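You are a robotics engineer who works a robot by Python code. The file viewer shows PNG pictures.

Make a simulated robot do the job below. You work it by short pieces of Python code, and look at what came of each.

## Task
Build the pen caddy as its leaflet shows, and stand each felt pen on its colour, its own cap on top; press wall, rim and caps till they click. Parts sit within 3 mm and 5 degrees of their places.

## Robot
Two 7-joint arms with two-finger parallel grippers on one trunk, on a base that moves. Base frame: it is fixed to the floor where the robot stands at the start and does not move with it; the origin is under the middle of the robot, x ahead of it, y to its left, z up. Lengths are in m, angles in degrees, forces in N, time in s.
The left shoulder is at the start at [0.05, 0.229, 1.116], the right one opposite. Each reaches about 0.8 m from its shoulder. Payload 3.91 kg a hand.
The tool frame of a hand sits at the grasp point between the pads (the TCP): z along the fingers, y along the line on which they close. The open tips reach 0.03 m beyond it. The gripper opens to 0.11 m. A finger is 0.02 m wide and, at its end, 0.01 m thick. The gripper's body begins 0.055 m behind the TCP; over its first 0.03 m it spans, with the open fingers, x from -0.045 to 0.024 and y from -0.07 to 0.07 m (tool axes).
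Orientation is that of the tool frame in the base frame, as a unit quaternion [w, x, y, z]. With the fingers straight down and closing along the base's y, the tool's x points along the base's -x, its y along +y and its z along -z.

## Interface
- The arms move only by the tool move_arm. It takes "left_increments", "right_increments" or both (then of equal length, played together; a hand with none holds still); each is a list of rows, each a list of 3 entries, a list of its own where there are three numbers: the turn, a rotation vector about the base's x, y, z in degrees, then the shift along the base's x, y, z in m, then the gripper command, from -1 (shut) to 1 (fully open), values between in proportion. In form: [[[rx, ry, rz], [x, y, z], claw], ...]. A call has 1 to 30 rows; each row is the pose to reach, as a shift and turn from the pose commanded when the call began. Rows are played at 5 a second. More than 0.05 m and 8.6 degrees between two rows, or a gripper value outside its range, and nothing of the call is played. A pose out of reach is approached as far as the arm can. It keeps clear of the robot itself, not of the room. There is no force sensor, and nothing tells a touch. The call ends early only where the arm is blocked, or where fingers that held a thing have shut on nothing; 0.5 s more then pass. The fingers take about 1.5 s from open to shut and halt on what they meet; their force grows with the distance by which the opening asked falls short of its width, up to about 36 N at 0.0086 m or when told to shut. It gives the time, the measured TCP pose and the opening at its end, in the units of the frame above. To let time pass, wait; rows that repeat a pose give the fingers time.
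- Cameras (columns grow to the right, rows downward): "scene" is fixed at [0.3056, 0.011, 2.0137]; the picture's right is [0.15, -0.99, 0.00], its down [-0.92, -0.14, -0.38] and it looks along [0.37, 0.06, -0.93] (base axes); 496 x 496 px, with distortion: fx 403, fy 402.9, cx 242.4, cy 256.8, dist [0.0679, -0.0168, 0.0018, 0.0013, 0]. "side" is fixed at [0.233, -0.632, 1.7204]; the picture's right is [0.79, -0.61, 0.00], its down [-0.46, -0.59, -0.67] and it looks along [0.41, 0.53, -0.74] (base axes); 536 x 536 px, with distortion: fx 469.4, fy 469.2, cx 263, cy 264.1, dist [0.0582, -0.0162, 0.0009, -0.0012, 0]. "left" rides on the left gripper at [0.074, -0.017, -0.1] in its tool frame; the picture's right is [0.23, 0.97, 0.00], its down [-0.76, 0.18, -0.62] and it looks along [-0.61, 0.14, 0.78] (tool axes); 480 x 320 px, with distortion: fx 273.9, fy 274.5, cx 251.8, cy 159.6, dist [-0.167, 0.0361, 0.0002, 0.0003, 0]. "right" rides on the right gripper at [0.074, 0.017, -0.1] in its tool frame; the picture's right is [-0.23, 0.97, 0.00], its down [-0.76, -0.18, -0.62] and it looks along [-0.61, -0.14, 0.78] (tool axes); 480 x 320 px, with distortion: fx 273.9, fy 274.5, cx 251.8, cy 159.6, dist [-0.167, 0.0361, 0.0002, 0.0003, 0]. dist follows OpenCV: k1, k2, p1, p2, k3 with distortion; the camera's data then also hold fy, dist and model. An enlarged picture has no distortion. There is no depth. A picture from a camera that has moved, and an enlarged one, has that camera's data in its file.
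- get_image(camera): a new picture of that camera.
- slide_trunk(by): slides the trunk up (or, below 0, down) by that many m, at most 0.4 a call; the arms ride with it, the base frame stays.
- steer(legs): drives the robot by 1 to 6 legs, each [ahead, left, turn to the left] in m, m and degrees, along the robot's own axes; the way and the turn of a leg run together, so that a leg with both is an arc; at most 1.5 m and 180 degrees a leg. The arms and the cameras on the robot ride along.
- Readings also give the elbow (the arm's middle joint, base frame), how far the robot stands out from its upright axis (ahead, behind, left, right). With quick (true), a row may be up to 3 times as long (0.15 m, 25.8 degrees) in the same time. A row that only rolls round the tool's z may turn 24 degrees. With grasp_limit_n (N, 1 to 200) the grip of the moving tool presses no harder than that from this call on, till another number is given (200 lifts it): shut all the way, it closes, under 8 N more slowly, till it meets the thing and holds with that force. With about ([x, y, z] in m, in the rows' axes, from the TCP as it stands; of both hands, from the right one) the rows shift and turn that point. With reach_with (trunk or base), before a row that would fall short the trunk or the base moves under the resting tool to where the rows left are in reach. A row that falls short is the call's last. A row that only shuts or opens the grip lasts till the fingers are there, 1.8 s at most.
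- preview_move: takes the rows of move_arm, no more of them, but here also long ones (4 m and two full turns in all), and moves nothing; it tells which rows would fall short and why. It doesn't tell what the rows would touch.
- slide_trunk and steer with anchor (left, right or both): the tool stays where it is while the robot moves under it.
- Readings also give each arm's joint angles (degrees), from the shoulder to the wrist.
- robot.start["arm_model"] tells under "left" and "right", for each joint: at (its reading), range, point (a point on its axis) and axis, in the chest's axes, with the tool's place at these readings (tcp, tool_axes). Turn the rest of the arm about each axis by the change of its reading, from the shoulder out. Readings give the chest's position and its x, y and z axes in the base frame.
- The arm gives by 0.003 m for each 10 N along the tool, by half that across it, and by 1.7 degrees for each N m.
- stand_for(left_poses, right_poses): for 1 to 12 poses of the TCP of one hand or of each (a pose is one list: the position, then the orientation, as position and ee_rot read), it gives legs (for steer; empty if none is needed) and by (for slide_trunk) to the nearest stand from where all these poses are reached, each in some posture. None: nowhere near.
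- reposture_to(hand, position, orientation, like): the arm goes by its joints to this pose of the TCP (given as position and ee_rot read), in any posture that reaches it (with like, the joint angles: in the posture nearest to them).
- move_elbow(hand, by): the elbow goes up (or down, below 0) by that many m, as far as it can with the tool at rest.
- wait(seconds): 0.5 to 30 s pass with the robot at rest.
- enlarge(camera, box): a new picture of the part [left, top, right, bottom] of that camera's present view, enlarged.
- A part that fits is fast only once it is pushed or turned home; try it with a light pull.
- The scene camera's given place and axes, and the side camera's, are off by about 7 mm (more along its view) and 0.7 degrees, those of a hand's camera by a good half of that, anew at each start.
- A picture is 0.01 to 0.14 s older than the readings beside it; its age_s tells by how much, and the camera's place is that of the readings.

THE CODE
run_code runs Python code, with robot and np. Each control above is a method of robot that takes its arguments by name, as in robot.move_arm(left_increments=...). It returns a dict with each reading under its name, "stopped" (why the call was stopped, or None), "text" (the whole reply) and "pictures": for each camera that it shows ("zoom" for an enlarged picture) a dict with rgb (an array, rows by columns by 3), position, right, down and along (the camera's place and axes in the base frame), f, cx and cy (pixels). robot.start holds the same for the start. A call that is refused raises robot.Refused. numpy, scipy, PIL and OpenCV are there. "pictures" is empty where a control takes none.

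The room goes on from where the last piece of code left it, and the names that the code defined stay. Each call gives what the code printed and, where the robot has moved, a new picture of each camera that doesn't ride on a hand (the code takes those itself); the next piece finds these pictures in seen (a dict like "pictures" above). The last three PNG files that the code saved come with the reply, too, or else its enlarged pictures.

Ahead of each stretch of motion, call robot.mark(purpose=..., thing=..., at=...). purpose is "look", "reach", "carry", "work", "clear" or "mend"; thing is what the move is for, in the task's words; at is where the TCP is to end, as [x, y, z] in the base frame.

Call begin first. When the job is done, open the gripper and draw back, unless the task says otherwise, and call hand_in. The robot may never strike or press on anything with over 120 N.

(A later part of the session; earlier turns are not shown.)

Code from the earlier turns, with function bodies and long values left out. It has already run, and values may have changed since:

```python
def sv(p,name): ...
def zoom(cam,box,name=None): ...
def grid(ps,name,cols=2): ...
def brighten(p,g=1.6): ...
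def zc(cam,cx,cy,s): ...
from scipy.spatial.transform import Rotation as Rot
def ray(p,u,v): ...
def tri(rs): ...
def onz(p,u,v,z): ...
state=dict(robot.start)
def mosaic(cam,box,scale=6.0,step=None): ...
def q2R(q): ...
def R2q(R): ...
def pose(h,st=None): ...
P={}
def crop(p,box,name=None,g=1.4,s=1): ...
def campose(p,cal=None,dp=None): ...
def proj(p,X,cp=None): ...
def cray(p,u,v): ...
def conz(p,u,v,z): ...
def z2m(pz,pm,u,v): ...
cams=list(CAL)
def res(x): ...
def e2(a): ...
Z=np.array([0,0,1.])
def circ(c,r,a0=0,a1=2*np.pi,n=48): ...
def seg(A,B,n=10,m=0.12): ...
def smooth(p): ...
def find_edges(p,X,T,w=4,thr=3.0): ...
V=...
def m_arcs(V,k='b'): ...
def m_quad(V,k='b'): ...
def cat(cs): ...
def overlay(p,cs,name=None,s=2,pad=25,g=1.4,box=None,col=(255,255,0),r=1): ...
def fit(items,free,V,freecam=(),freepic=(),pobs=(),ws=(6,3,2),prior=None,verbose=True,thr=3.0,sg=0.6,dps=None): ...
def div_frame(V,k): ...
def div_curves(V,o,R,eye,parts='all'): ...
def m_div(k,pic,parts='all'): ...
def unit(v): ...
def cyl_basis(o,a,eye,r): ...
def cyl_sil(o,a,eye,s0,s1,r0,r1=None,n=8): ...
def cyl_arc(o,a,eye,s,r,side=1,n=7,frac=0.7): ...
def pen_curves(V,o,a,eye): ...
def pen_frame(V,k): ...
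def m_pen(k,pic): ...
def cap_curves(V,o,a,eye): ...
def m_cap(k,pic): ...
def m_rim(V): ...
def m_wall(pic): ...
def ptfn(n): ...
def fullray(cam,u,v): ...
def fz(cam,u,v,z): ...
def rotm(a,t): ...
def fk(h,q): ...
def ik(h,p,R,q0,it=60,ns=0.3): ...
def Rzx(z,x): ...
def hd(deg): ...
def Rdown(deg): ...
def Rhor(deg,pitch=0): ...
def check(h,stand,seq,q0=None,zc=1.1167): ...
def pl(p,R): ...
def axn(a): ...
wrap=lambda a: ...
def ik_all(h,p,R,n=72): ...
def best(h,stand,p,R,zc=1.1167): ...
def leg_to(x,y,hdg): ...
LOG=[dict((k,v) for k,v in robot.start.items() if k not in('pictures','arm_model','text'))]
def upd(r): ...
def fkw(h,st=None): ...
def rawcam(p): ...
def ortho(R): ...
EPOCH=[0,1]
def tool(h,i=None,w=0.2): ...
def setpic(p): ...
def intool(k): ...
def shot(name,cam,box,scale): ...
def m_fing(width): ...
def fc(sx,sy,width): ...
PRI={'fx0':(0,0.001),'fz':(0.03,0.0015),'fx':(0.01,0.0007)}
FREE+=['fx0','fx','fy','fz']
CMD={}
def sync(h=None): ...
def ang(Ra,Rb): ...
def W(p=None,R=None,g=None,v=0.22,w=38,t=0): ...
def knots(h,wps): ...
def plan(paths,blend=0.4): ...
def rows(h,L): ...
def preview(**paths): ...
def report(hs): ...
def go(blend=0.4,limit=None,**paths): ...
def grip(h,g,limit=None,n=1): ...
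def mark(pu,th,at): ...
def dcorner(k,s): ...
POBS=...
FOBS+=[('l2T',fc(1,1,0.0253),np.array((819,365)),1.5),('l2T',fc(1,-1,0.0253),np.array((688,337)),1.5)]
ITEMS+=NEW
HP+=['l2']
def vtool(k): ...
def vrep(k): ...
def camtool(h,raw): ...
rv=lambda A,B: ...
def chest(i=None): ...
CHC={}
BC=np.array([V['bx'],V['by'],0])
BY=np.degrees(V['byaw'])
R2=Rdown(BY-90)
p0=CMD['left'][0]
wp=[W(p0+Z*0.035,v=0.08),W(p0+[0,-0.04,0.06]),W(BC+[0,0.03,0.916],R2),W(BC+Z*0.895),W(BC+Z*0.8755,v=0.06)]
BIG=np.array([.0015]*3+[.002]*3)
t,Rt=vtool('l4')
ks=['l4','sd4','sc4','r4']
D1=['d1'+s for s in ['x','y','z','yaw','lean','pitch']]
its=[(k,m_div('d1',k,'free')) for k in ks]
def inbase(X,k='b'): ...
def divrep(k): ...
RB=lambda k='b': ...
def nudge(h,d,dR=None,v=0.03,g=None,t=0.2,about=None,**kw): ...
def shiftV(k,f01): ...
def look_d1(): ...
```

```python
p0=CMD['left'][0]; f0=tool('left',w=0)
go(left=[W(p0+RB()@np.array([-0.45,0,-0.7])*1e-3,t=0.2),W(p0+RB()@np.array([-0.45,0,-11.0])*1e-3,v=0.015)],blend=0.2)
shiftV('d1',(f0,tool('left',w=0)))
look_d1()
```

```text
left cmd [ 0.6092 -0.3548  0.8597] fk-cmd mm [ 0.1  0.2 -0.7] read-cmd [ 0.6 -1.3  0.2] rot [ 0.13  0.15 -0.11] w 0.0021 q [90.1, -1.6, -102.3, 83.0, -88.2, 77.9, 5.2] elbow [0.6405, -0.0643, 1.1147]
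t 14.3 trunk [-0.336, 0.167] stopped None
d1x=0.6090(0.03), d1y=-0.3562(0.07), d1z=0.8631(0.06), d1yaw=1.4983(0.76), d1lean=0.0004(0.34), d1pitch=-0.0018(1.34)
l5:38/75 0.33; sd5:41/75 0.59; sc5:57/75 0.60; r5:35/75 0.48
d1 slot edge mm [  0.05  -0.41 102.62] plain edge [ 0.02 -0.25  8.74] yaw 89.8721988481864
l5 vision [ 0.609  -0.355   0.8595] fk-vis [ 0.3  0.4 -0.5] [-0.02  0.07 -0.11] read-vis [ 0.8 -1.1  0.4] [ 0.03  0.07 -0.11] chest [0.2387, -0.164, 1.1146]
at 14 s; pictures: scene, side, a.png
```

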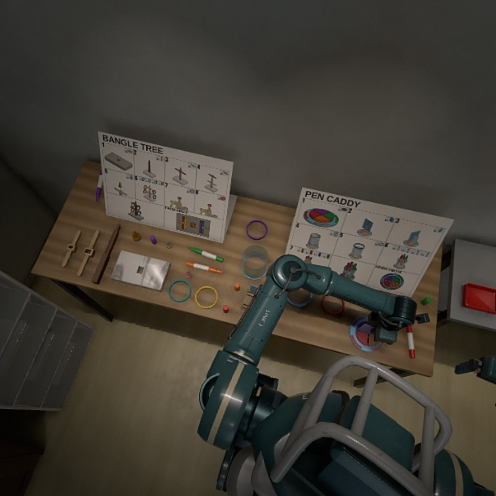

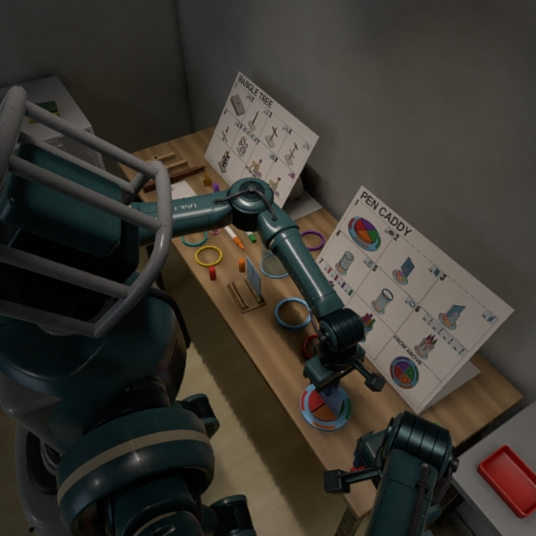

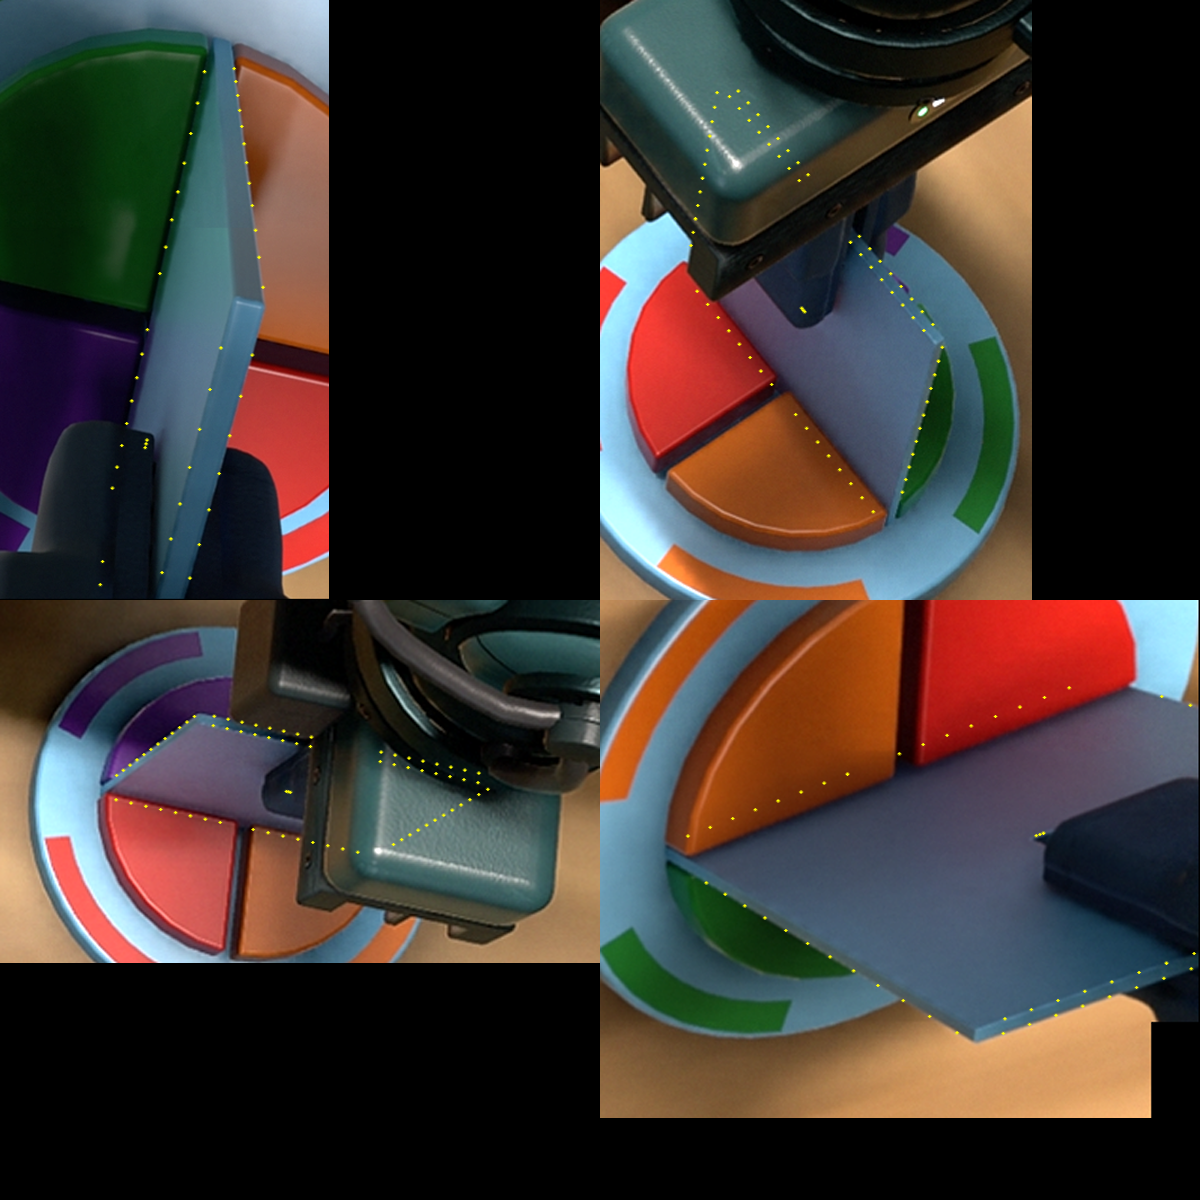

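```python
o,Rd=div_frame(V,'df'); c=o-0.09*Rd[:,2]; pg=np.array([c[0],c[1],0.8625]); print(pg)
R1=Rdown(np.degrees(V['dfyaw'])-180)
p0=CMD['left'][0]
mark('clear','first divider',p0+Z*0.07)
grip('left',0.028)
mark('reach','second divider',pg)
go(left=[W(p0+Z*0.055,v=0.12),W(p0+[0.005,0.04,0.085]),W(pg+[0,-0.04,0.085],R1),W(pg+Z*0.055),W(pg,v=0.1)])
def rb(x,y,z):
    c,Rc=chest(); return np.r_[(c+Rc@np.array([x,y,0]))[:2],z]
for xyz in [(0.42,-0.08,1.0),(0.38,-0.08,1.0),(0.38,-0.12,1.05),(0.42,-0.15,1.05)]:
    print(xyz,rb(*xyz)); preview(right=[W(rb(*xyz),Rhor(75))])
shot('sd5','side',[285,355,370,440],6); shot('sc5','scene',[335,290,415,370],6); shot('r5','right',[360,0,480,130],4)
fit([('r5',m_arcs)],[],V,freepic=['r5'],ws=(8,4,2),dps=BIG,verbose=False)
grid([overlay(P[k],m_div('d1',k)(V),s=500,g=2,pad=60) for k in ['sd5','sc5','r5']]+[brighten(zoom('left',[150,0,350,200]))],'a.png')
```

```text
[ 0.674  -0.0139  0.8625]
left cmd [ 0.6092 -0.3548  0.8597] fk-cmd mm [ 0.1  0.1 -0.7] read-cmd [ 0.6 -1.3  0.2] rot [ 0.13  0.15 -0.11] w 0.0285 q [90.1, -1.6, -102.3, 83.0, -88.2, 77.9, 5.2] elbow [0.6405, -0.0643, 1.1147]
t 15.1 trunk [-0.336, 0.167] stopped None
left cmd [ 0.674  -0.0139  0.8625] fk-cmd mm [ 0.7  1.  -0.1] read-cmd [-0.1  0.7  0.5] rot [-0.2  -0.    0.22] w 0.0285 q [93.4, 62.7, -106.6, 120.1, -95.5, 77.3, -29.0] elbow [0.5672, 0.2572, 1.1223]
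t 18.8 trunk [-0.336, 0.167] stopped None
(0.42, -0.08, 1.0) [ 0.624  -0.3494  1.    ]
18 rows: right hand would fall short: row 12, 13, 14, 15, 16, 17, 18 (row 12: joint 1, 5 at its end (1 is at the shoulder); short by 0.012 m and 5.0 degrees; another posture of the arm reaches the last pose; with reach_with the robot looks for a place from which the rows are in reach)
(0.38, -0.08, 1.0) [ 0.5853 -0.3391  1.    ]
18 rows: right hand would fall short: row 12, 13, 14, 15, 16, 17, 18 (row 12: joint 1, 5 at its end (1 is at the shoulder); short by 0.004 m and 2.0 degrees; another posture of the arm reaches the last pose; with reach_with the robot looks for a place from which the rows are in reach)
(0.38, -0.12, 1.05) [ 0.575  -0.3777  1.05  ]
18 rows: right hand would fall short: row 13, 14, 15, 16, 17, 18 (row 13: joint 1, 5 at its end (1 is at the shoulder); short by 0.011 m and 6.0 degrees; another posture of the arm reaches the last pose; with reach_with the robot looks for a place from which the rows are in reach)
(0.42, -0.15, 1.05) [ 0.6059 -0.417   1.05  ]
18 rows: right hand would fall short: row 13, 14, 15, 16, 17, 18 (row 13: joint 1, 5 at its end (1 is at the shoulder); short by 0.014 m and 8.0 degrees; another posture of the arm reaches the last pose; with reach_with the robot looks for a place from which the rows are in reach)
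at 19 s; pictures: scene, side, a.png
```

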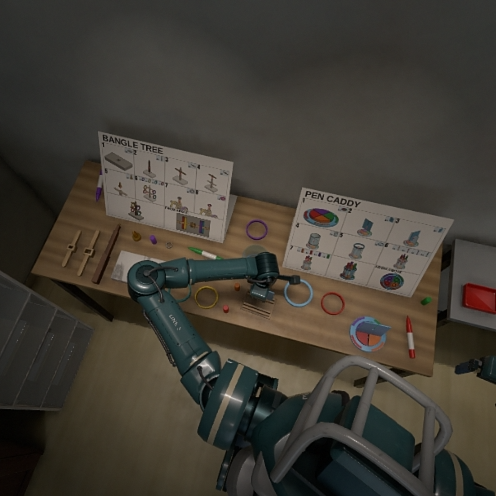

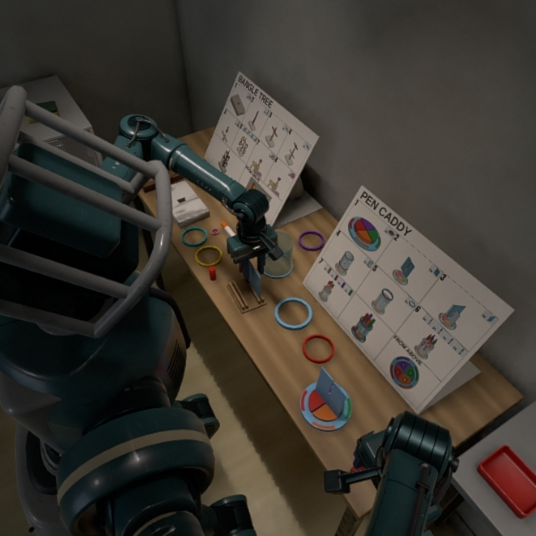

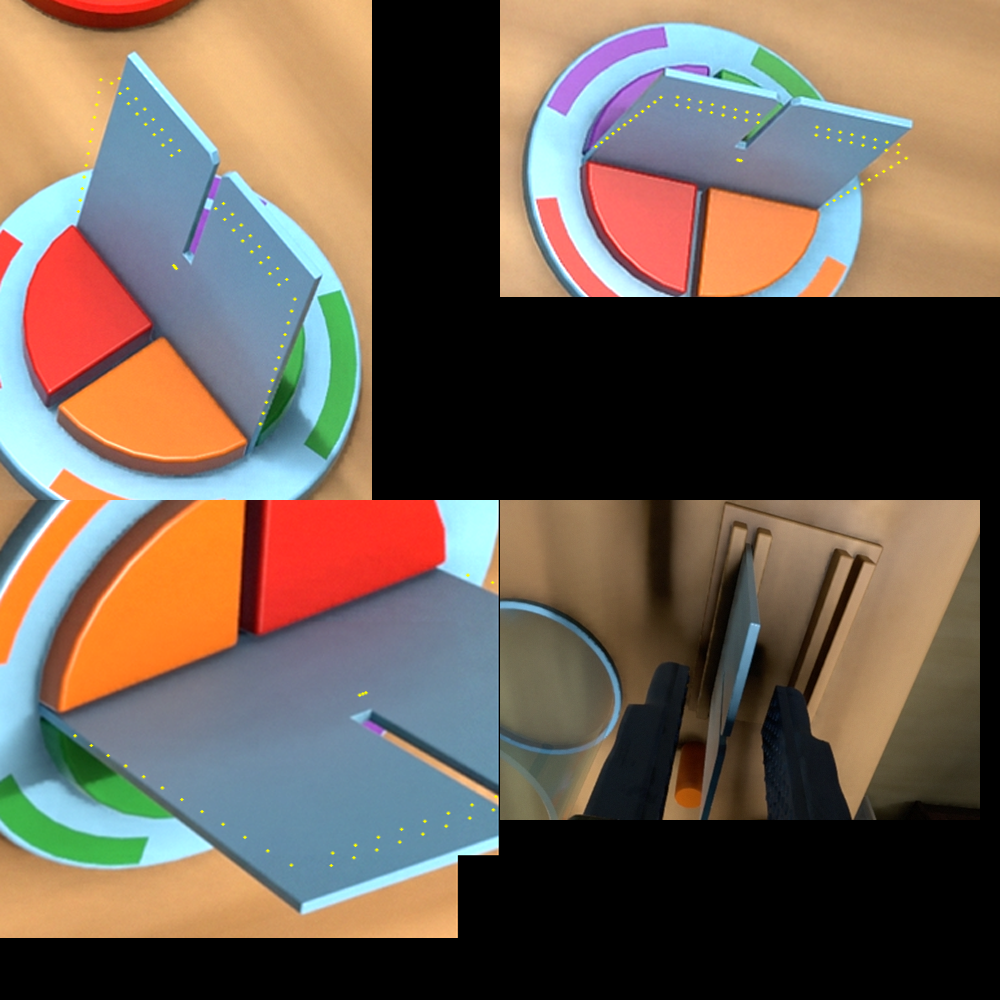

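```python
V['d1x']+=0.009; V['d1y']-=0.0006; V['d1lean']=0.1; V['d1z']-=0.001
its=[(k,m_div('d1',k)) for k in ['sd5','sc5','r5']]
fit(its,D1,V,ws=(6,3,2),thr=2); divrep('d1')
def sols(h,p,R,top=4):
    c,Rc=chest(); Q,M,E=ik_all(h,Rc.T@(np.array(p)-c),Rc.T@R,36); i=np.argsort(-M)[:top]
    for j in i: print('  ',h,int(M[j]),np.round(Q[j]),np.round(c+Rc@E[j],2))
    return Q[i]
def jpath(h,q1,n=9):
    c,Rc=chest(); q0=np.array(state[h+'_joint angles'])
    for s in np.linspace(0,1,n):
        p,R,pts,_=fk(h,q0+s*(q1-q0)); print('   tcp',np.round(c+Rc@p,3),'z',np.round((Rc@R)[:,2],2),'x',np.round((Rc@R)[:,0],2),'elbow',np.round(c+Rc@pts[3],2))
HO=rb(0.42,0.0,1.04)
print('HO',HO)
Q=sols('right',rb(0.42,-0.10,1.022),Rhor(75),8)
sols('left',rb(0.42,0.047,1.04),Rhor(-105))
sols('right',BC+[0.018,0,0.87],Rdown(176),8)
sols('right',BC+[-0.018,0,0.87],Rdown(-4),4)
sols('right',(0.653,-0.481,0.792),Rdown(5.5),6)
sols('right',(0.57,-0.34,0.88),Rhor(0),6)
sols('right',(0.58,-0.36,0.88),Rhor(50),6)
jpath('right',Q[0])
```

```text
d1x=0.6176(0.06), d1y=-0.3566(0.06), d1z=0.8626(0.11), d1yaw=1.5000(0.94), d1lean=0.0962(1.32), d1pitch=0.0013(1.36)
sd5:59/59 0.17; sc5:59/59 0.17; r5:31/59 0.19
d1 slot edge mm [  8.7   -0.22 102.16] plain edge [-0.31 -0.34  8.71] yaw 89.97889036272447
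HO [ 0.6446 -0.2721  1.04  ]
   right 34 [ 26.  38. -20. 109. 124. -63. 120.] [ 0.3  -0.61  0.9 ]
   right 34 [ 22.  23.  -6. 109. 110. -78. 128.] [ 0.32 -0.54  0.86]
   right 34 [ 23.  31. -12. 109. 117. -70. 124.] [ 0.31 -0.58  0.88]
   right 34 [ 37.  52. -40. 109. -37.  51. -74.] [ 0.3  -0.66  0.97]
   right 34 [ 30.  46. -29. 109. -47.  56. -66.] [ 0.3  -0.64  0.93]
   right 34 [ 26.  38. -20. 109. -56.  63. -60.] [ 0.3  -0.61  0.9 ]
   right 34 [ 23.  31. -12. 109. -63.  70. -56.] [ 0.31 -0.58  0.88]
   right 34 [ 22.  23.  -6. 109. -70.  78. -52.] [ 0.32 -0.54  0.86]
   left 32 [ 26.  17. -11. 111. 102. -74. 133.] [0.51 0.09 0.86]
   left 32 [ 28.  25. -18. 111. 109. -66. 131.] [0.52 0.13 0.87]
   left 32 [ 31.  32. -25. 111. 116. -58. 127.] [0.54 0.16 0.9 ]
   left 32 [ 36.  40. -34. 111. 124. -51. 122.] [0.55 0.19 0.93]
   right 38 [  94.   29. -105.  105.   90.  -76.   64.] [ 0.46 -0.6   1.13]
   right 38 [  94.   29. -105.  105.  -90.   76. -116.] [ 0.46 -0.6   1.13]
   right 31 [ 102.   26. -115.  105.  -84.   68. -116.] [ 0.47 -0.59  1.17]
   right 31 [ 102.   26. -115.  105.   96.  -68.   64.] [ 0.47 -0.59  1.17]
   right 30 [ 85.  30. -95. 105.  84. -84.  64.] [ 0.46 -0.6   1.09]
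   right 30 [  85.   30.  -95.  105.  -96.   84. -116.] [ 0.46 -0.6   1.09]
   right 22 [  76.   30.  -84.  105. -102.   92. -117.] [ 0.45 -0.6   1.05]
   right 22 [ 76.  30. -84. 105.  78. -92.  63.] [ 0.45 -0.6   1.05]
   right 30 [  95.   32. -107.  113.   89.  -76. -110.] [ 0.45 -0.61  1.14]
   right 30 [  86.   34.  -96.  113.   84.  -84. -111.] [ 0.45 -0.62  1.09]
   right 30 [  95.   32. -107.  113.  -91.   76.   70.] [ 0.45 -0.61  1.14]
   right 30 [ 86.  34. -96. 113. -96.  84.  69.] [ 0.45 -0.62  1.09]
   right 42 [  81.   41. -102.   92.  -98.   73.   33.] [ 0.42 -0.64  1.07]
   right 35 [  72.   41.  -89.   92. -104.   80.   31.] [ 0.41 -0.64  1.04]
   right 32 [  90.   38. -115.   92.  -91.   65.   33.] [ 0.43 -0.64  1.11]
   right 28 [  63.   40.  -76.   92. -111.   87.   29.] [ 0.4  -0.64  1.01]
   right 25 [  90.   38. -115.   92.   89.  -65. -147.] [ 0.43 -0.64  1.11]
   right 24 [  81.   41. -102.   92.   82.  -73. -147.] [ 0.42 -0.64  1.07]
   right 12 [  1.  39. -61. 132. -66. -54. -98.] [ 0.2  -0.58  0.86]
   right 12 [ 12.  43. -72. 132. -64. -62. -94.] [ 0.23 -0.6   0.88]
   right 12 [ 24.  44. -85. 132. -62. -70. -89.] [ 0.27 -0.62  0.9 ]
   right 12 [  -8.   34.  -51.  132.  -66.  -45. -103.] [ 0.16 -0.55  0.85]
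   right 12 [ 37.  44. -98. 132. -60. -79. -84.] [ 0.31 -0.63  0.93]
   right 12 [  68.   33. -131.  132.  -48. -101.  -68.] [ 0.42 -0.61  1.  ]
   right 25 [  45.   65.  -88.  119. -137.  -24.    9.] [ 0.26 -0.69  1.01]
   right 25 [  65.   64. -111.  119. -121.  -31.   -3.] [ 0.29 -0.69  1.04]
   right 25 [ -4.  45. -24. 119. 125. -29.  93.] [ 0.17 -0.6   0.89]
   right 25 [ -8.  37. -16. 119. 114. -36. 101.] [ 0.16 -0.57  0.86]
   right 25 [-12.  20.  -4. 119.  99. -53. 107.] [ 0.16 -0.49  0.83]
   right 25 [-11.  29. -10. 119. 105. -45. 105.] [ 0.16 -0.53  0.84]
   tcp [ 0.489 -0.574  1.   ] z [-0. -0. -1.] x [-0.97  0.26  0.  ] elbow [ 0.21 -0.68  1.25]
   tcp [ 0.493 -0.576  0.991] z [ 0.09  0.18 -0.98] x [-0.86  0.51  0.01] elbow [ 0.19 -0.69  1.21]
   tcp [ 0.502 -0.571  0.982] z [ 0.19  0.35 -0.92] x [-0.71  0.7   0.12] elbow [ 0.17 -0.7   1.16]
   tcp [ 0.516 -0.557  0.973] z [ 0.28  0.51 -0.82] x [-0.55  0.78  0.3 ] elbow [ 0.17 -0.7   1.11]
   tcp [ 0.535 -0.535  0.969] z [ 0.34  0.65 -0.68] x [-0.42  0.75  0.51] elbow [ 0.17 -0.7   1.05]
   tcp [ 0.557 -0.504  0.97 ] z [ 0.38  0.77 -0.52] x [-0.31  0.63  0.71] elbow [ 0.19 -0.69  1.  ]
   tcp [ 0.58  -0.466  0.978] z [ 0.38  0.86 -0.34] x [-0.21  0.44  0.87] elbow [ 0.22 -0.67  0.96]
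   tcp [ 0.602 -0.42   0.995] z [ 0.34  0.93 -0.17] x [-0.11  0.22  0.97] elbow [ 0.26 -0.64  0.93]
   tcp [ 0.619 -0.369  1.022] z [ 0.26  0.97 -0.  ] x [-0.  0.  1.] elbow [ 0.3  -0.61  0.9 ]
at 19 s; pictures: none, as the robot has not moved
```

```python
grip('left',0)
p0=CMD['left'][0]; HL=rb(0.42,0.049,1.04)
wp=[W(p0+Z*0.035,v=0.08),W(p0+[0,-0.01,0.06]),W(HL,Rhor(-105))]
r=preview(left=wp)
if 'every row is in reach' in r:
    mark('carry','second divider',HL)
    go(left=wp)
    HR=rb(0.42,-0.105,1.022)
    mark('reach','second divider',rb(0.42,-0.047,1.022))
    r=upd(robot.reposture_to(hand='right',position=[float(x) for x in HR],orientation=R2q(Rhor(75)),like=[33,49,-34,109,137,-54,110]))
    CMD['right']=[HR,Rhor(75),0.11]; report(['right'])
    shot('l6','left',[0,0,480,240],3); shot('r6','right',[0,0,480,240],3)
    crop(P['l6'],[0,0,3000,3000],'a.png'); crop(P['r6'],[0,0,3000,3000],'b.png')
```

```text
left cmd [ 0.674  -0.0139  0.8625] fk-cmd mm [ 0.3  1.1 -0.6] read-cmd [-0.1  0.6  0.5] rot [-0.18  0.08  0.22] w 0.0022 q [93.3, 62.7, -106.6, 120.1, -95.5, 77.3, -29.0] elbow [0.5672, 0.2572, 1.1223]
t 19.8 trunk [-0.336, 0.167] stopped None
17 rows: every row is in reach
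left cmd [ 0.6573 -0.2248  1.04  ] fk-cmd mm [ 1.8  0.3 -0. ] read-cmd [ 2.  -0.2 -0.7] rot [-0.11  0.17 -0.07] w 0.0021 q [61.0, 53.8, -68.3, 110.7, -21.0, 37.1, -84.0] elbow [0.5774, 0.2298, 1.0284]
t 23.6 trunk [-0.336, 0.167] stopped None
right cmd [ 0.6175 -0.3736  1.022 ] fk-cmd mm [ 0.9  0.3 -0. ] read-cmd [0.6 0.2 0.3] rot [-0.01 -0.1  -0.16] w 0.11 q [55.4, 60.8, -64.6, 108.9, 163.0, -45.4, 89.9] elbow [0.2971, -0.6893, 1.0258]
t 26.6 trunk [-0.336, 0.167] stopped None
at 27 s; pictures: scene, side, a.png, b.png
```

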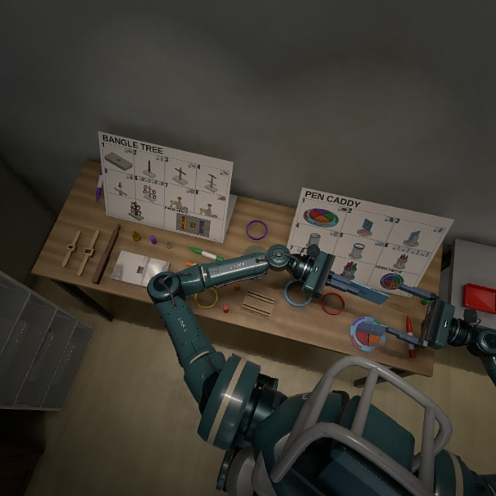

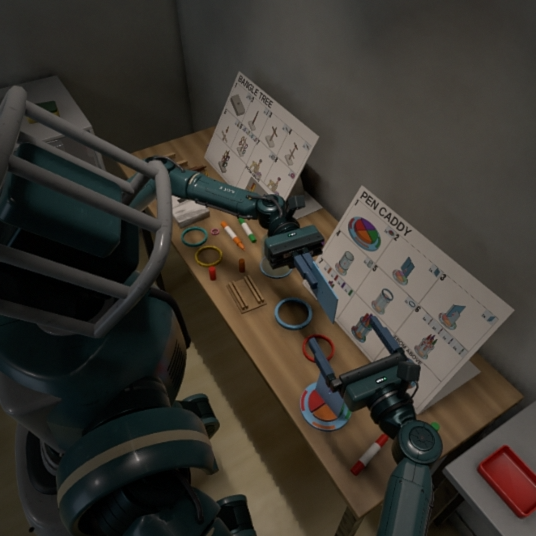

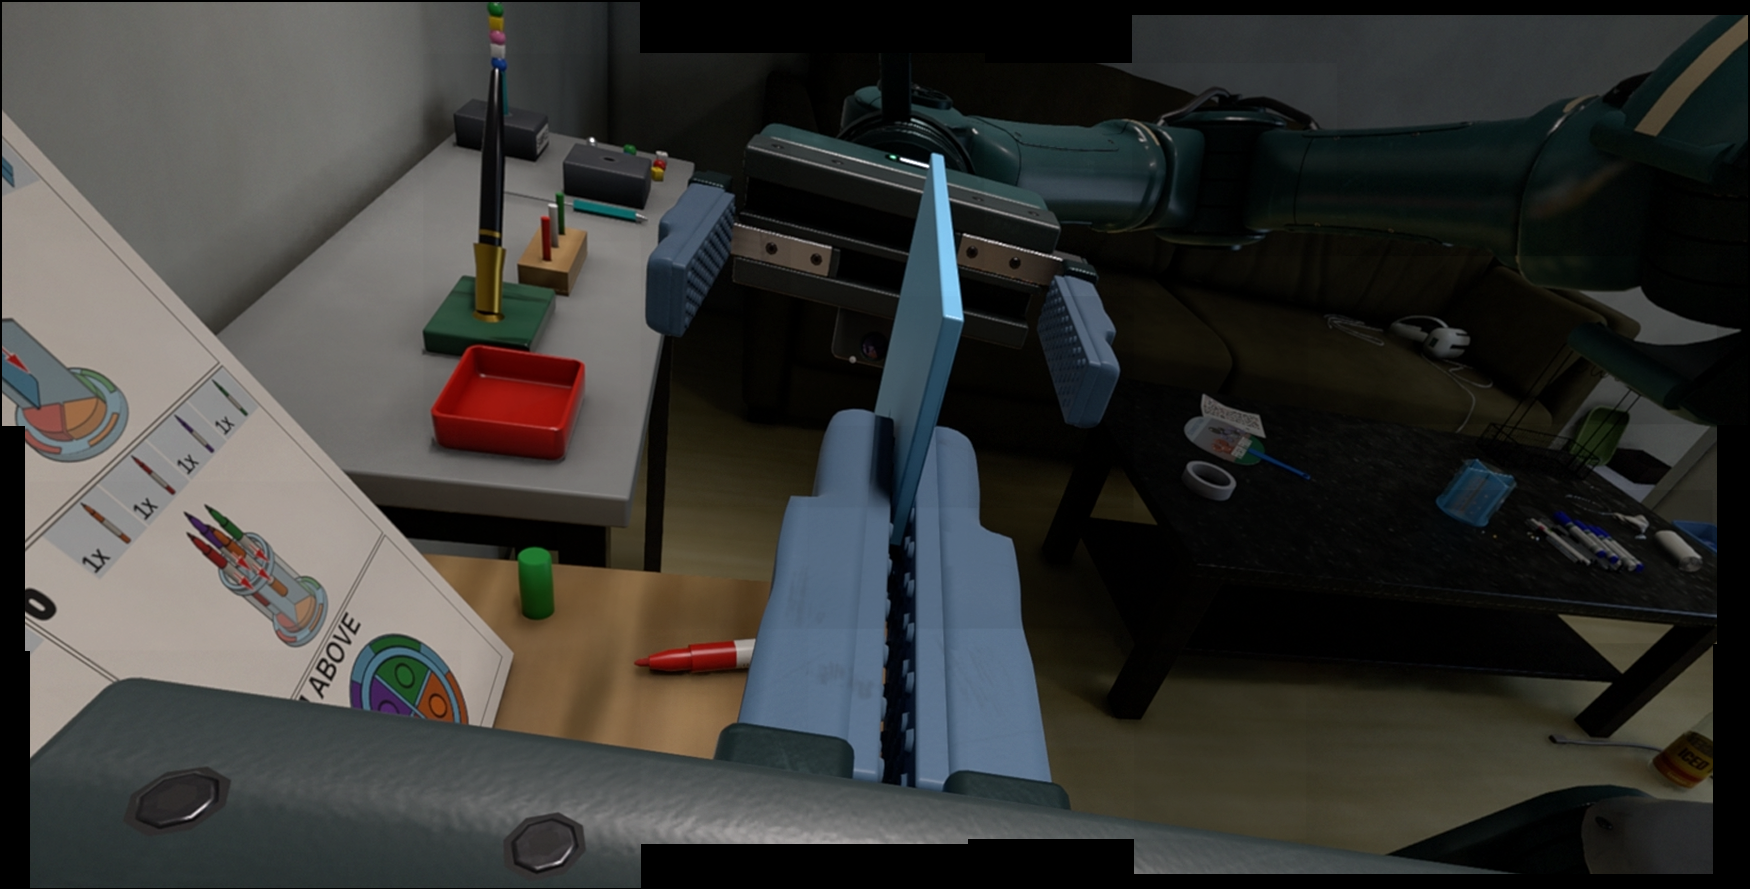

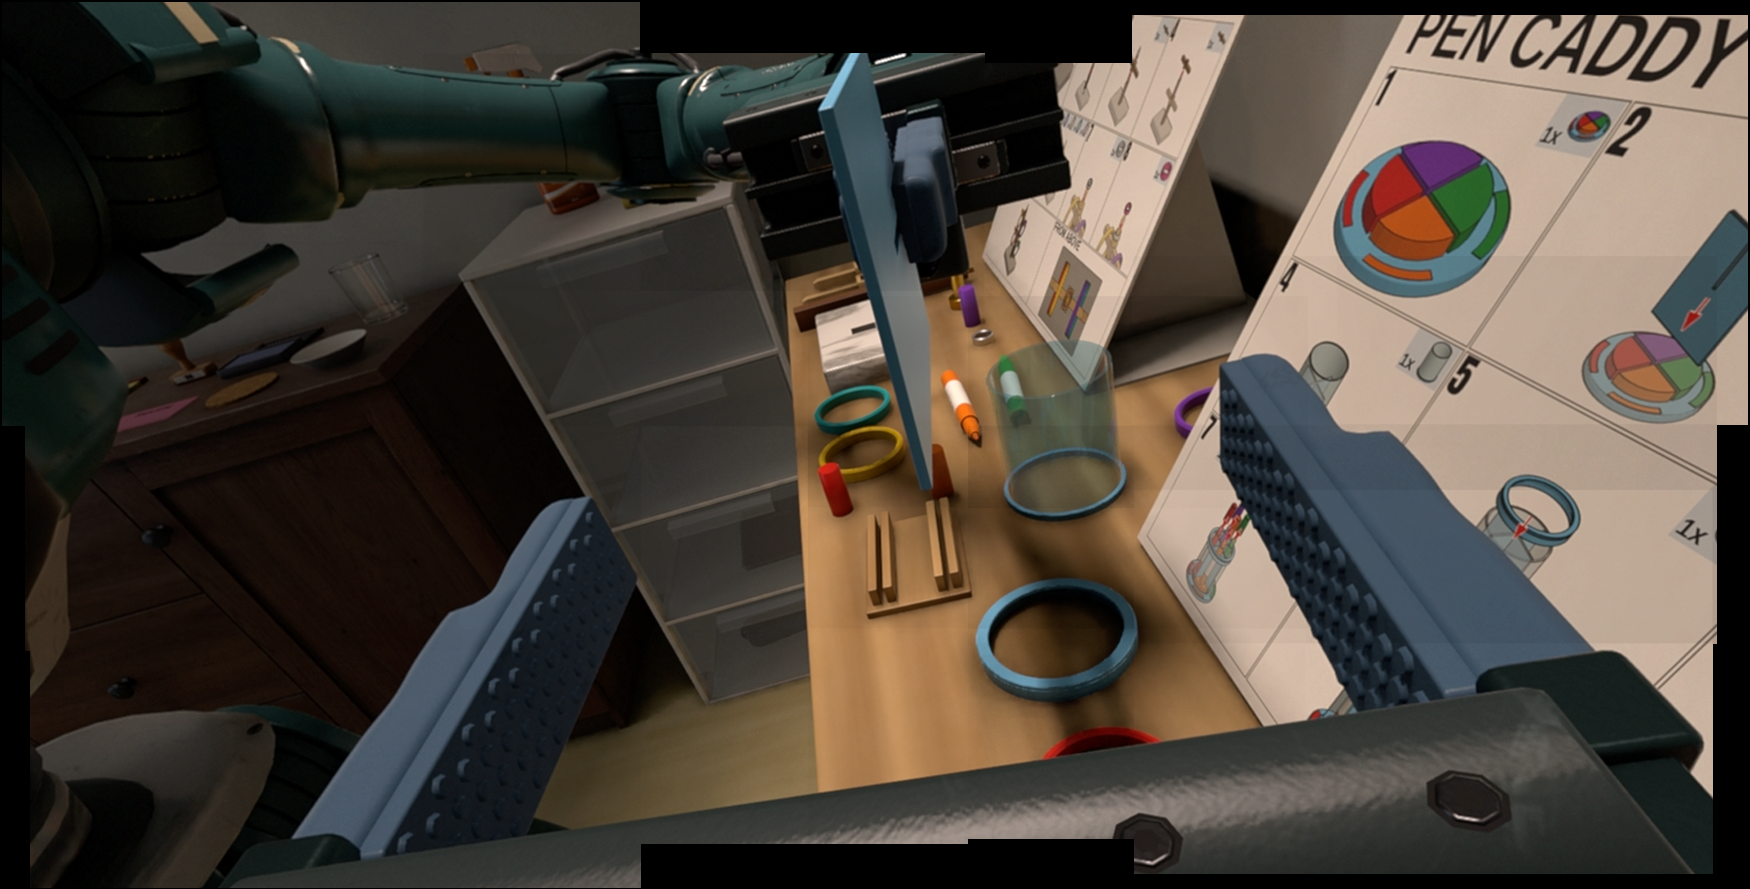

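```python
shot('sd6','side',[280,225,400,400],6); shot('sc6','scene',[320,250,430,350],6)
NEW=[('l6',m_cap('cg','l6')),('r6',m_cap('cr_','r6')),('r6',m_cap('cp','r6')),('r6',m_rim,0.6),('r6',m_wall('r6'),0.4),('l4',m_arcs,0.6)]
HP+=['l4','l6','r6']
for k in HP: setpic(P[k])
POBS+=[('l6',ptfn('rtip'),np.array((634,664)),1.5),('r6',ptfn('leafc'),np.array((1139,539)),1.5),('r6',ptfn('leafd'),np.array((1085,389)),1.5)]
fit(NEW,[],V,freepic=['l6','r6','l4'],ws=(6,4,2),dps=np.array([.003]*3+[.002]*3),verbose=False)
ITEMS+=NEW
fit([it for it in ITEMS if it[0] in HP],[],V,freepic=HP,ws=(3,2),dps=np.array([.003]*3+[.002]*3),pobs=[o_ for o_ in POBS if o_[0] in HP],verbose=False)
sol=fit(ITEMS,FREE,V,freecam=cams,freepic=HP,pobs=POBS+FOBS,ws=(2,2),prior=PRI)
for k in HP: print(k,P[k]['dp']*1e3)
```

```text
z0=0.7597(0.29), bx=0.6095(0.19), by=-0.3555(0.18), byaw=-0.0693(0.59), hb=0.0085(0.12), hq=0.0180(0.12), rq=0.0381(0.04), g=0.0019(0.03), r1=0.0464(0.03), r2=0.0534(0.04), aa=0.4852(0.35), dW=0.0757(0.07), dT=0.0025(0.03), dsw=0.0036(0.07), dsd=0.0475(0.13), pr=0.0081(0.03), ps2=0.0752(0.09), pL=0.1300(0.22), cH=0.0396(0.11), crt=0.0080(0.07), cr=0.0087(0.02), wx=0.7772(0.27), wy=0.0209(0.25), wH=0.0948(0.20), wr=0.0419(0.06), wfr=0.0443(0.11), wfh=0.0054(0.28), rx=0.7086(0.21), ry=-0.1310(0.18), rH=0.0118(0.14), rro=0.0459(0.04), rri=0.0389(0.04), dnx=0.6288(0.22), dny=-0.0039(0.21), dnz=0.8599(0.29), dnyaw=1.3633(0.85), dnlean=-0.0240(1.09), dfx=0.6761(0.22), dfy=-0.0138(0.21), dfz=0.8599(0.29), dfyaw=1.3631(0.90), dflean=0.0213(1.30), pox=0.7545(0.38), poy=0.2449(0.34), poyaw=-1.6780(3.25), pgx=0.7827(0.36), pgy=0.1278(0.31), pgyaw=1.3400(3.39), pr_x=0.5568(0.23), pr_y=-0.4885(0.27), pr_yaw=0.0974(2.28), ppx=1.0649(0.67), ppy=0.6150(0.83), ppyaw=-3.0333(7.71), cox=0.6950(0.26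), coy=0.0666(0.25), cr_x=0.6176(0.25), cr_y=0.0913(0.25), cpx=0.8183(0.41), cpy=0.3711(0.45), cgx=0.7386(0.24), cgy=-0.5289(0.26), fx0=0.0004(0.41), fx=0.0098(0.13), fy=0.0007(0.23), fz=0.0292(0.63)
scene [ 7.406  -3.4879 -8.9042 -5.7699 10.8879  3.9728] +- [0.76 0.95 0.8  0.75 0.59 0.47]
side [-1.9884  0.1231  2.9374 -2.2775 -4.7103  0.2989] +- [0.68 0.57 0.64 0.47 0.61 0.46]
left [ 4.0637 -1.5243  5.6831 -2.5453  9.8184  1.6248] +- [0.15 0.25 0.29 0.68 0.53 0.55]
right [ 3.6944 -2.9443  1.2428 -5.1331  1.8979  0.6101] +- [0.2  0.24 0.34 0.61 0.63 0.63]
sc0:112/112 0.08; sd0:112/112 0.09; r0:105/112 0.12; sc0:93/96 0.28; sd0:96/96 0.33; r0:91/96 0.45; sc0:71/71 0.11; sc0:71/71 0.09; sd0:58/59 0.07; sd0:59/59 0.08; l0:64/71 0.26; l0:66/71 0.20; sc0:30/30 0.15; sd0:30/30 0.20; l0:30/30 0.05; sc0:30/30 0.16; sd0:30/30 0.10; l0:30/30 0.11; sc0:30/30 0.17; sd0:30/30 0.09; r0:30/30 0.23; sc0:23/30 0.11; sc0:30/30 0.16; sd0:30/30 0.17; l0:30/30 0.20; sc0:30/30 0.22; sd0:30/30 0.12; l0:30/30 0.25; sc0:30/30 0.16; sd0:30/30 0.11; l0:30/30 0.20; sc0:30/30 0.10; sd0:30/30 0.18; sc0:96/96 0.20; sd0:96/96 0.13; sc0:55/56 0.18; sd0:56/56 0.24; l1:72/96 0.27; l1:55/56 0.25; l1:30/30 0.18; r1:30/30 0.31; r1:107/112 0.23; r1:92/96 0.33; l2:50/56 0.26; l2:30/30 0.33; l2:59/59 0.22; l2:59/59 0.13; l6:30/30 0.10; r6:30/30 0.22; r6:30/30 0.19; r6:96/96 0.23; r6:54/56 0.40; l4:98/112 0.38
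points rms 0.833223539741986
l0 [-0.0397 -0.1511  0.299  -0.3085  0.2894 -0.1915]
r0 [-0.1509  0.0418  0.1564  0.3355 -0.6614 -0.6349]
l1 [ 0.1476 -0.0679 -0.1828  0.3789 -0.3021  0.6561]
r1 [-0.154   0.2338 -0.3102 -0.0694 -0.2968  0.3441]
l2 [ 0.0315  0.0702  0.0386 -0.0605  0.5968 -0.1761]
l4 [-0.0011 -0.1072 -0.1301  0.2161  0.0246 -0.1821]
l6 [-0.1692  0.0602 -0.0487 -0.1355 -0.5084 -0.0691]
r6 [-0.142  -0.0544  0.2299 -0.5717  0.5565  0.2888]
at 27 s; pictures: 290_zoom.png, 291_zoom.png, 292_zoom.png
```

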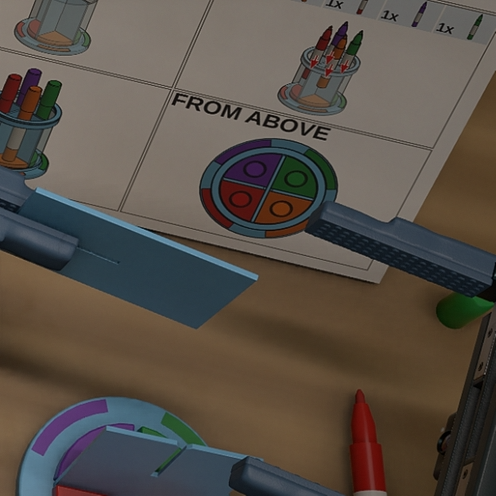

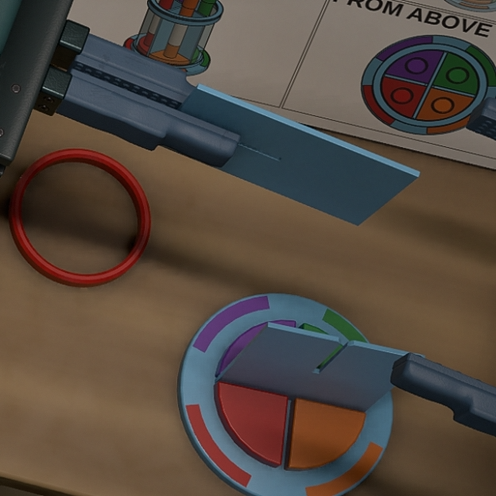

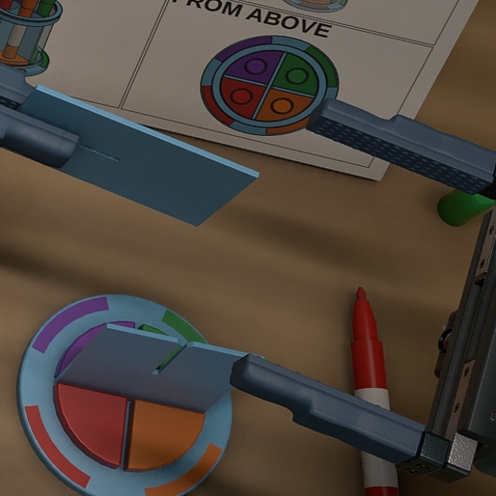

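```python
OBJ={}
def setobj(k,o,R):
    OBJ[k]=(np.array(o,float),np.array(R,float))
    for i in range(6): V[f'{k}_{i}']=0.
def obj(V,k):
    o,R=OBJ[k]; d=np.array([V[f'{k}_{i}'] for i in range(6)]); return o+d[:3],Rot.from_rotvec(d[3:]).as_matrix()@R
def ov(k,idx=range(6)): return [f'{k}_{i}' for i in idx]
def fold(k): setobj(k,*obj(V,k))
def m_odiv(k,pic,parts='free'):
    eye=campose(P[pic])[0]; n0=len(div_curves(V,*obj(V,k),eye,parts)); o0,R0=obj(V,k); e=R0.T@(eye-o0)
    def fn(V):
        o,R=obj(V,k); return div_curves(V,o,R,o+R@e,parts)
    return fn
V['dH']=0.094
t,Rt=vtool('l6')
setobj('d2',t+Rt[:,2]*0.003,np.array([Rt[:,0],-Rt[:,1],-Rt[:,2]]).T)
ks=['l6','r6','sd6','sc6']; its=[(k,m_odiv('d2',k)) for k in ks]
fit(its,ov('d2'),V,ws=(6,3,2),thr=2); fold('d2')
o,R=OBJ['d2']; print('in left tool',Rt.T@(o-t),np.degrees(Rot.from_matrix(Rt.T@R@np.diag([1,-1,-1])).as_rotvec()))
grid([overlay(P[k],fn(V),s=500,g=1.6) for k,fn in its],'a.png')
Rr=Rzx(R[:,2],R[:,0]); pr=o-R[:,2]*(V['dH']-0.002)-R[:,0]*0.019
print(pr,rv(Rr,Rhor(75)))
preview(right=[W(pr,Rr,0.025)])
preview(right=[W(pr,Rr,0.025),W(BC+[0.025,0,0.98],Rdown(176))])
```

```text
d2_0=0.0002(0.02), d2_1=0.0008(0.04), d2_2=0.0002(0.08), d2_3=-0.0004(1.36), d2_4=-0.0002(0.62), d2_5=-0.0054(0.40)
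l6:40/75 0.83; r6:52/59 0.51; sd6:53/59 0.26; sc6:70/75 0.53
in left tool [ 0.0002 -0.      0.0022] [-0.3102  0.0197  0.0155]
[ 0.6338 -0.3152  1.0205] [-0.03  0.19 -0.43]
3 rows: every row is in reach
21 rows: every row is in reach
at 27 s; pictures: scene, side, a.png
```

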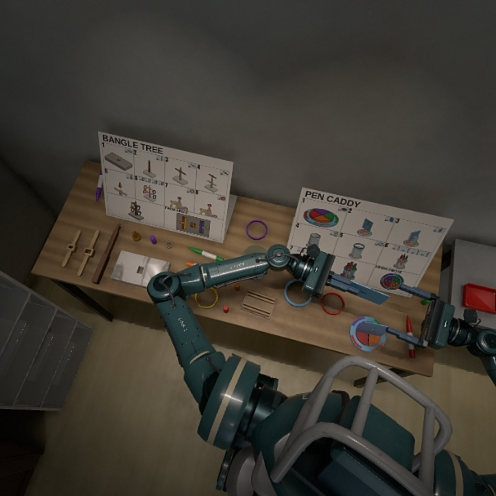

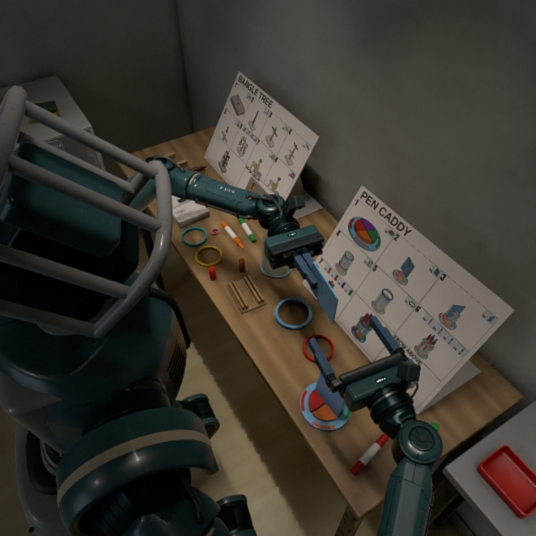

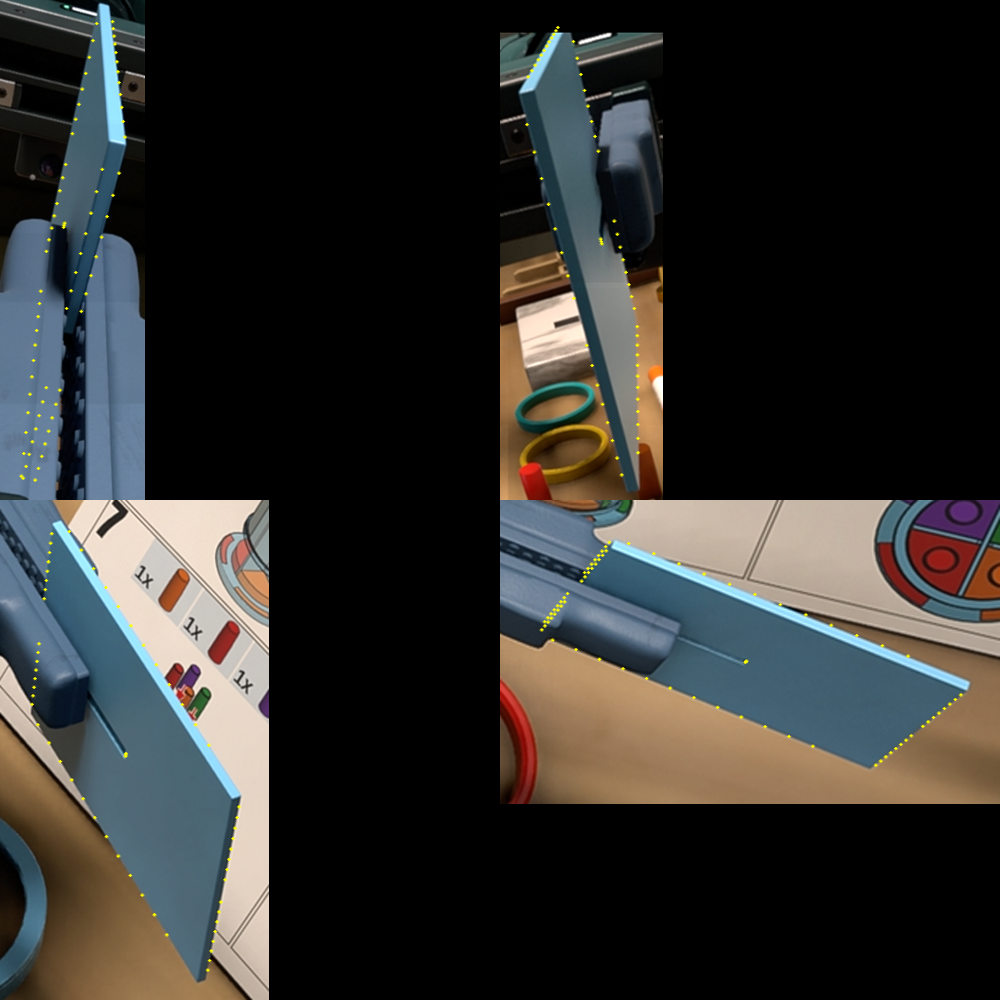

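```python
go(right=[W(pr-np.array([0.0005,0,0]),Rr,0.025,t=1.0)])
print(OBJ['d2'][1].T@(tool('right')[0]-pr)*1e3)
grip('right',0,limit=25); report(['left'])
grid([brighten(zoom('right',[120,0,380,240]),1.3),brighten(zc('side',335,305,120),1.3)],'a.png')
```

```text
right cmd [ 0.6333 -0.3152  1.0205] fk-cmd mm [ 0.6 -0.8 -1. ] read-cmd [-0.4 -1.9  0. ] rot [-0.03 -0.21  0.1 ] w 0.0245 q [50.1, 50.3, -58.0, 110.2, 147.5, -38.9, 102.0] elbow [0.3328, -0.6608, 0.9901]
t 28.4 trunk [-0.336, 0.167] stopped None
[-0.7844  0.1778 -0.9896]
right cmd [ 0.6333 -0.3152  1.0205] fk-cmd mm [ 0.7 -0.9 -0.1] read-cmd [-0.3 -2.   0. ] rot [ 0.05 -0.2   0.09] w 0.0019 q [50.2, 50.3, -58.0, 110.2, 147.6, -38.9, 102.0] elbow [0.3328, -0.6608, 0.9901]
t 29.8 trunk [-0.336, 0.167] stopped None
left cmd [ 0.6573 -0.2248  1.04  ] fk-cmd mm [ 1.8  0.3 -1.1] read-cmd [ 2.  -0.  -0.7] rot [-0.07  0.09 -0.12] w 0.0021 q [61.9, 54.0, -69.6, 110.6, -19.8, 37.0, -85.2] elbow [0.5785, 0.2304, 1.0318]
t 29.8 trunk [-0.336, 0.167] stopped None
at 30 s; pictures: scene, side, a.png
```

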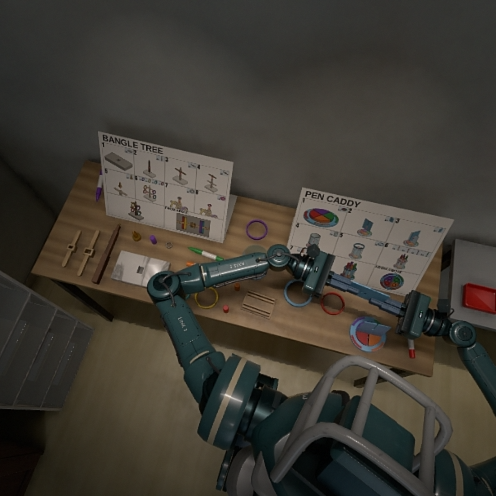

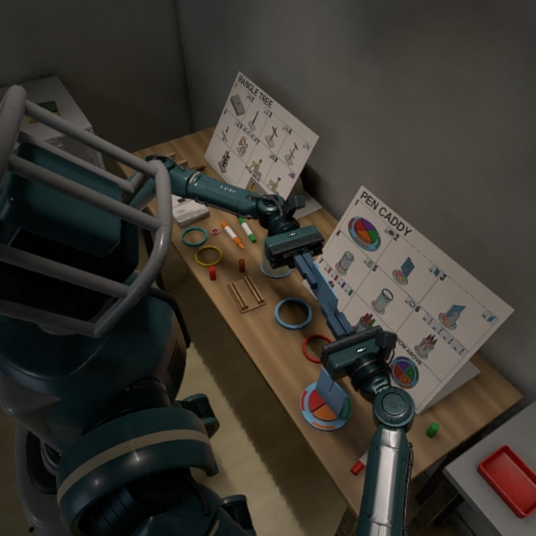

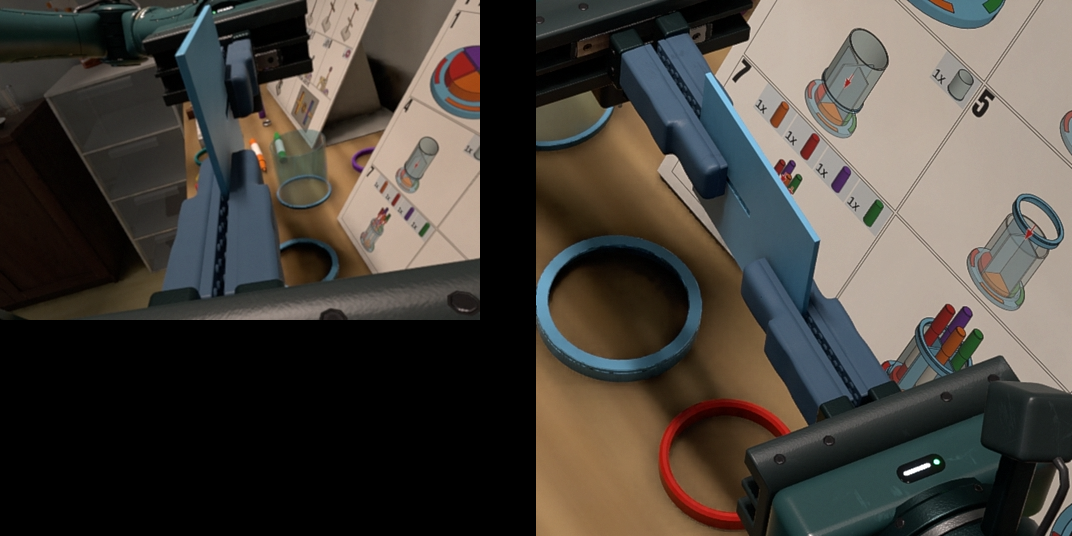

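```python
tr,Rr_=tool('right'); o,R=OBJ['d2']; G2=(Rr_.T@(o-Z*0.0006-tr),Rr_.T@R); print(G2)
BC=np.array([V['bx'],V['by'],0]); BY=np.degrees(V['byaw'])
def fromb(x,y,z): return np.array([V['bx'],V['by'],V['z0']])+RB()@np.array([x,y,z])*1e-3
R3=Rdown(BY+180); p3=fromb(8.7,-0.2,102.2+6)-R3@G2[0]; print(p3)
LB=rb(0.42,0.15,1.02)
mark('clear','second divider',LB)
go(left=[W(g=0.03,t=0.5),W(rb(0.42,0.10,1.04),g=0.07,t=0.5),W(LB,g=0.108,t=0.5)])
wp=[W(p3+Z*0.03,R3),W(p3,v=0.06)]
r=preview(right=wp)
if 'every row is in reach' in r:
    mark('carry','second divider',fromb(0,0,8.2)-R3@G2[0])
    go(right=wp)
    shot('l7','left',[180,40,320,230],5); shot('r7','right',[150,0,350,200],4); shot('sd7','side',[285,330,385,440],6); shot('sc7','scene',[335,290,425,370],6)
    grid([crop(P[k],[0,0,3000,3000],s=700/max(P[k]['rgb'].shape)) for k in ['l7','r7','sd7','sc7']],'a.png')
```

```text
(array([ 0.0183, -0.0001,  0.0931]), array([[ 1.    , -0.0031, -0.0017],
       [ 0.0031,  1.    ,  0.0015],
       [ 0.0017, -0.0015,  1.    ]]))
[ 0.6365 -0.3575  0.961 ]
left cmd [ 0.6833 -0.1273  1.02  ] fk-cmd mm [-0.3  0.7 -1.2] read-cmd [-0.5  1.4 -0.2] rot [-0.06  0.2   0.08] w 0.1082 q [53.2, 66.2, -62.8, 106.3, -13.2, 53.0, -93.4] elbow [0.5311, 0.2818, 1.0391]
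t 32.5 trunk [-0.336, 0.167] stopped None
22 rows: every row is in reach
right cmd [ 0.6365 -0.3575  0.961 ] fk-cmd mm [ 0.7 -0.8  0.2] read-cmd [-0.3 -0.4 -1.2] rot [ 0.03  0.09 -0.21] w 0.002 q [87.9, 29.3, -81.0, 102.6, 90.0, -98.2, 62.4] elbow [0.4645, -0.5971, 1.1078]
t 37.2 trunk [-0.336, 0.167] stopped None
at 37 s; pictures: scene, side, a.png
```

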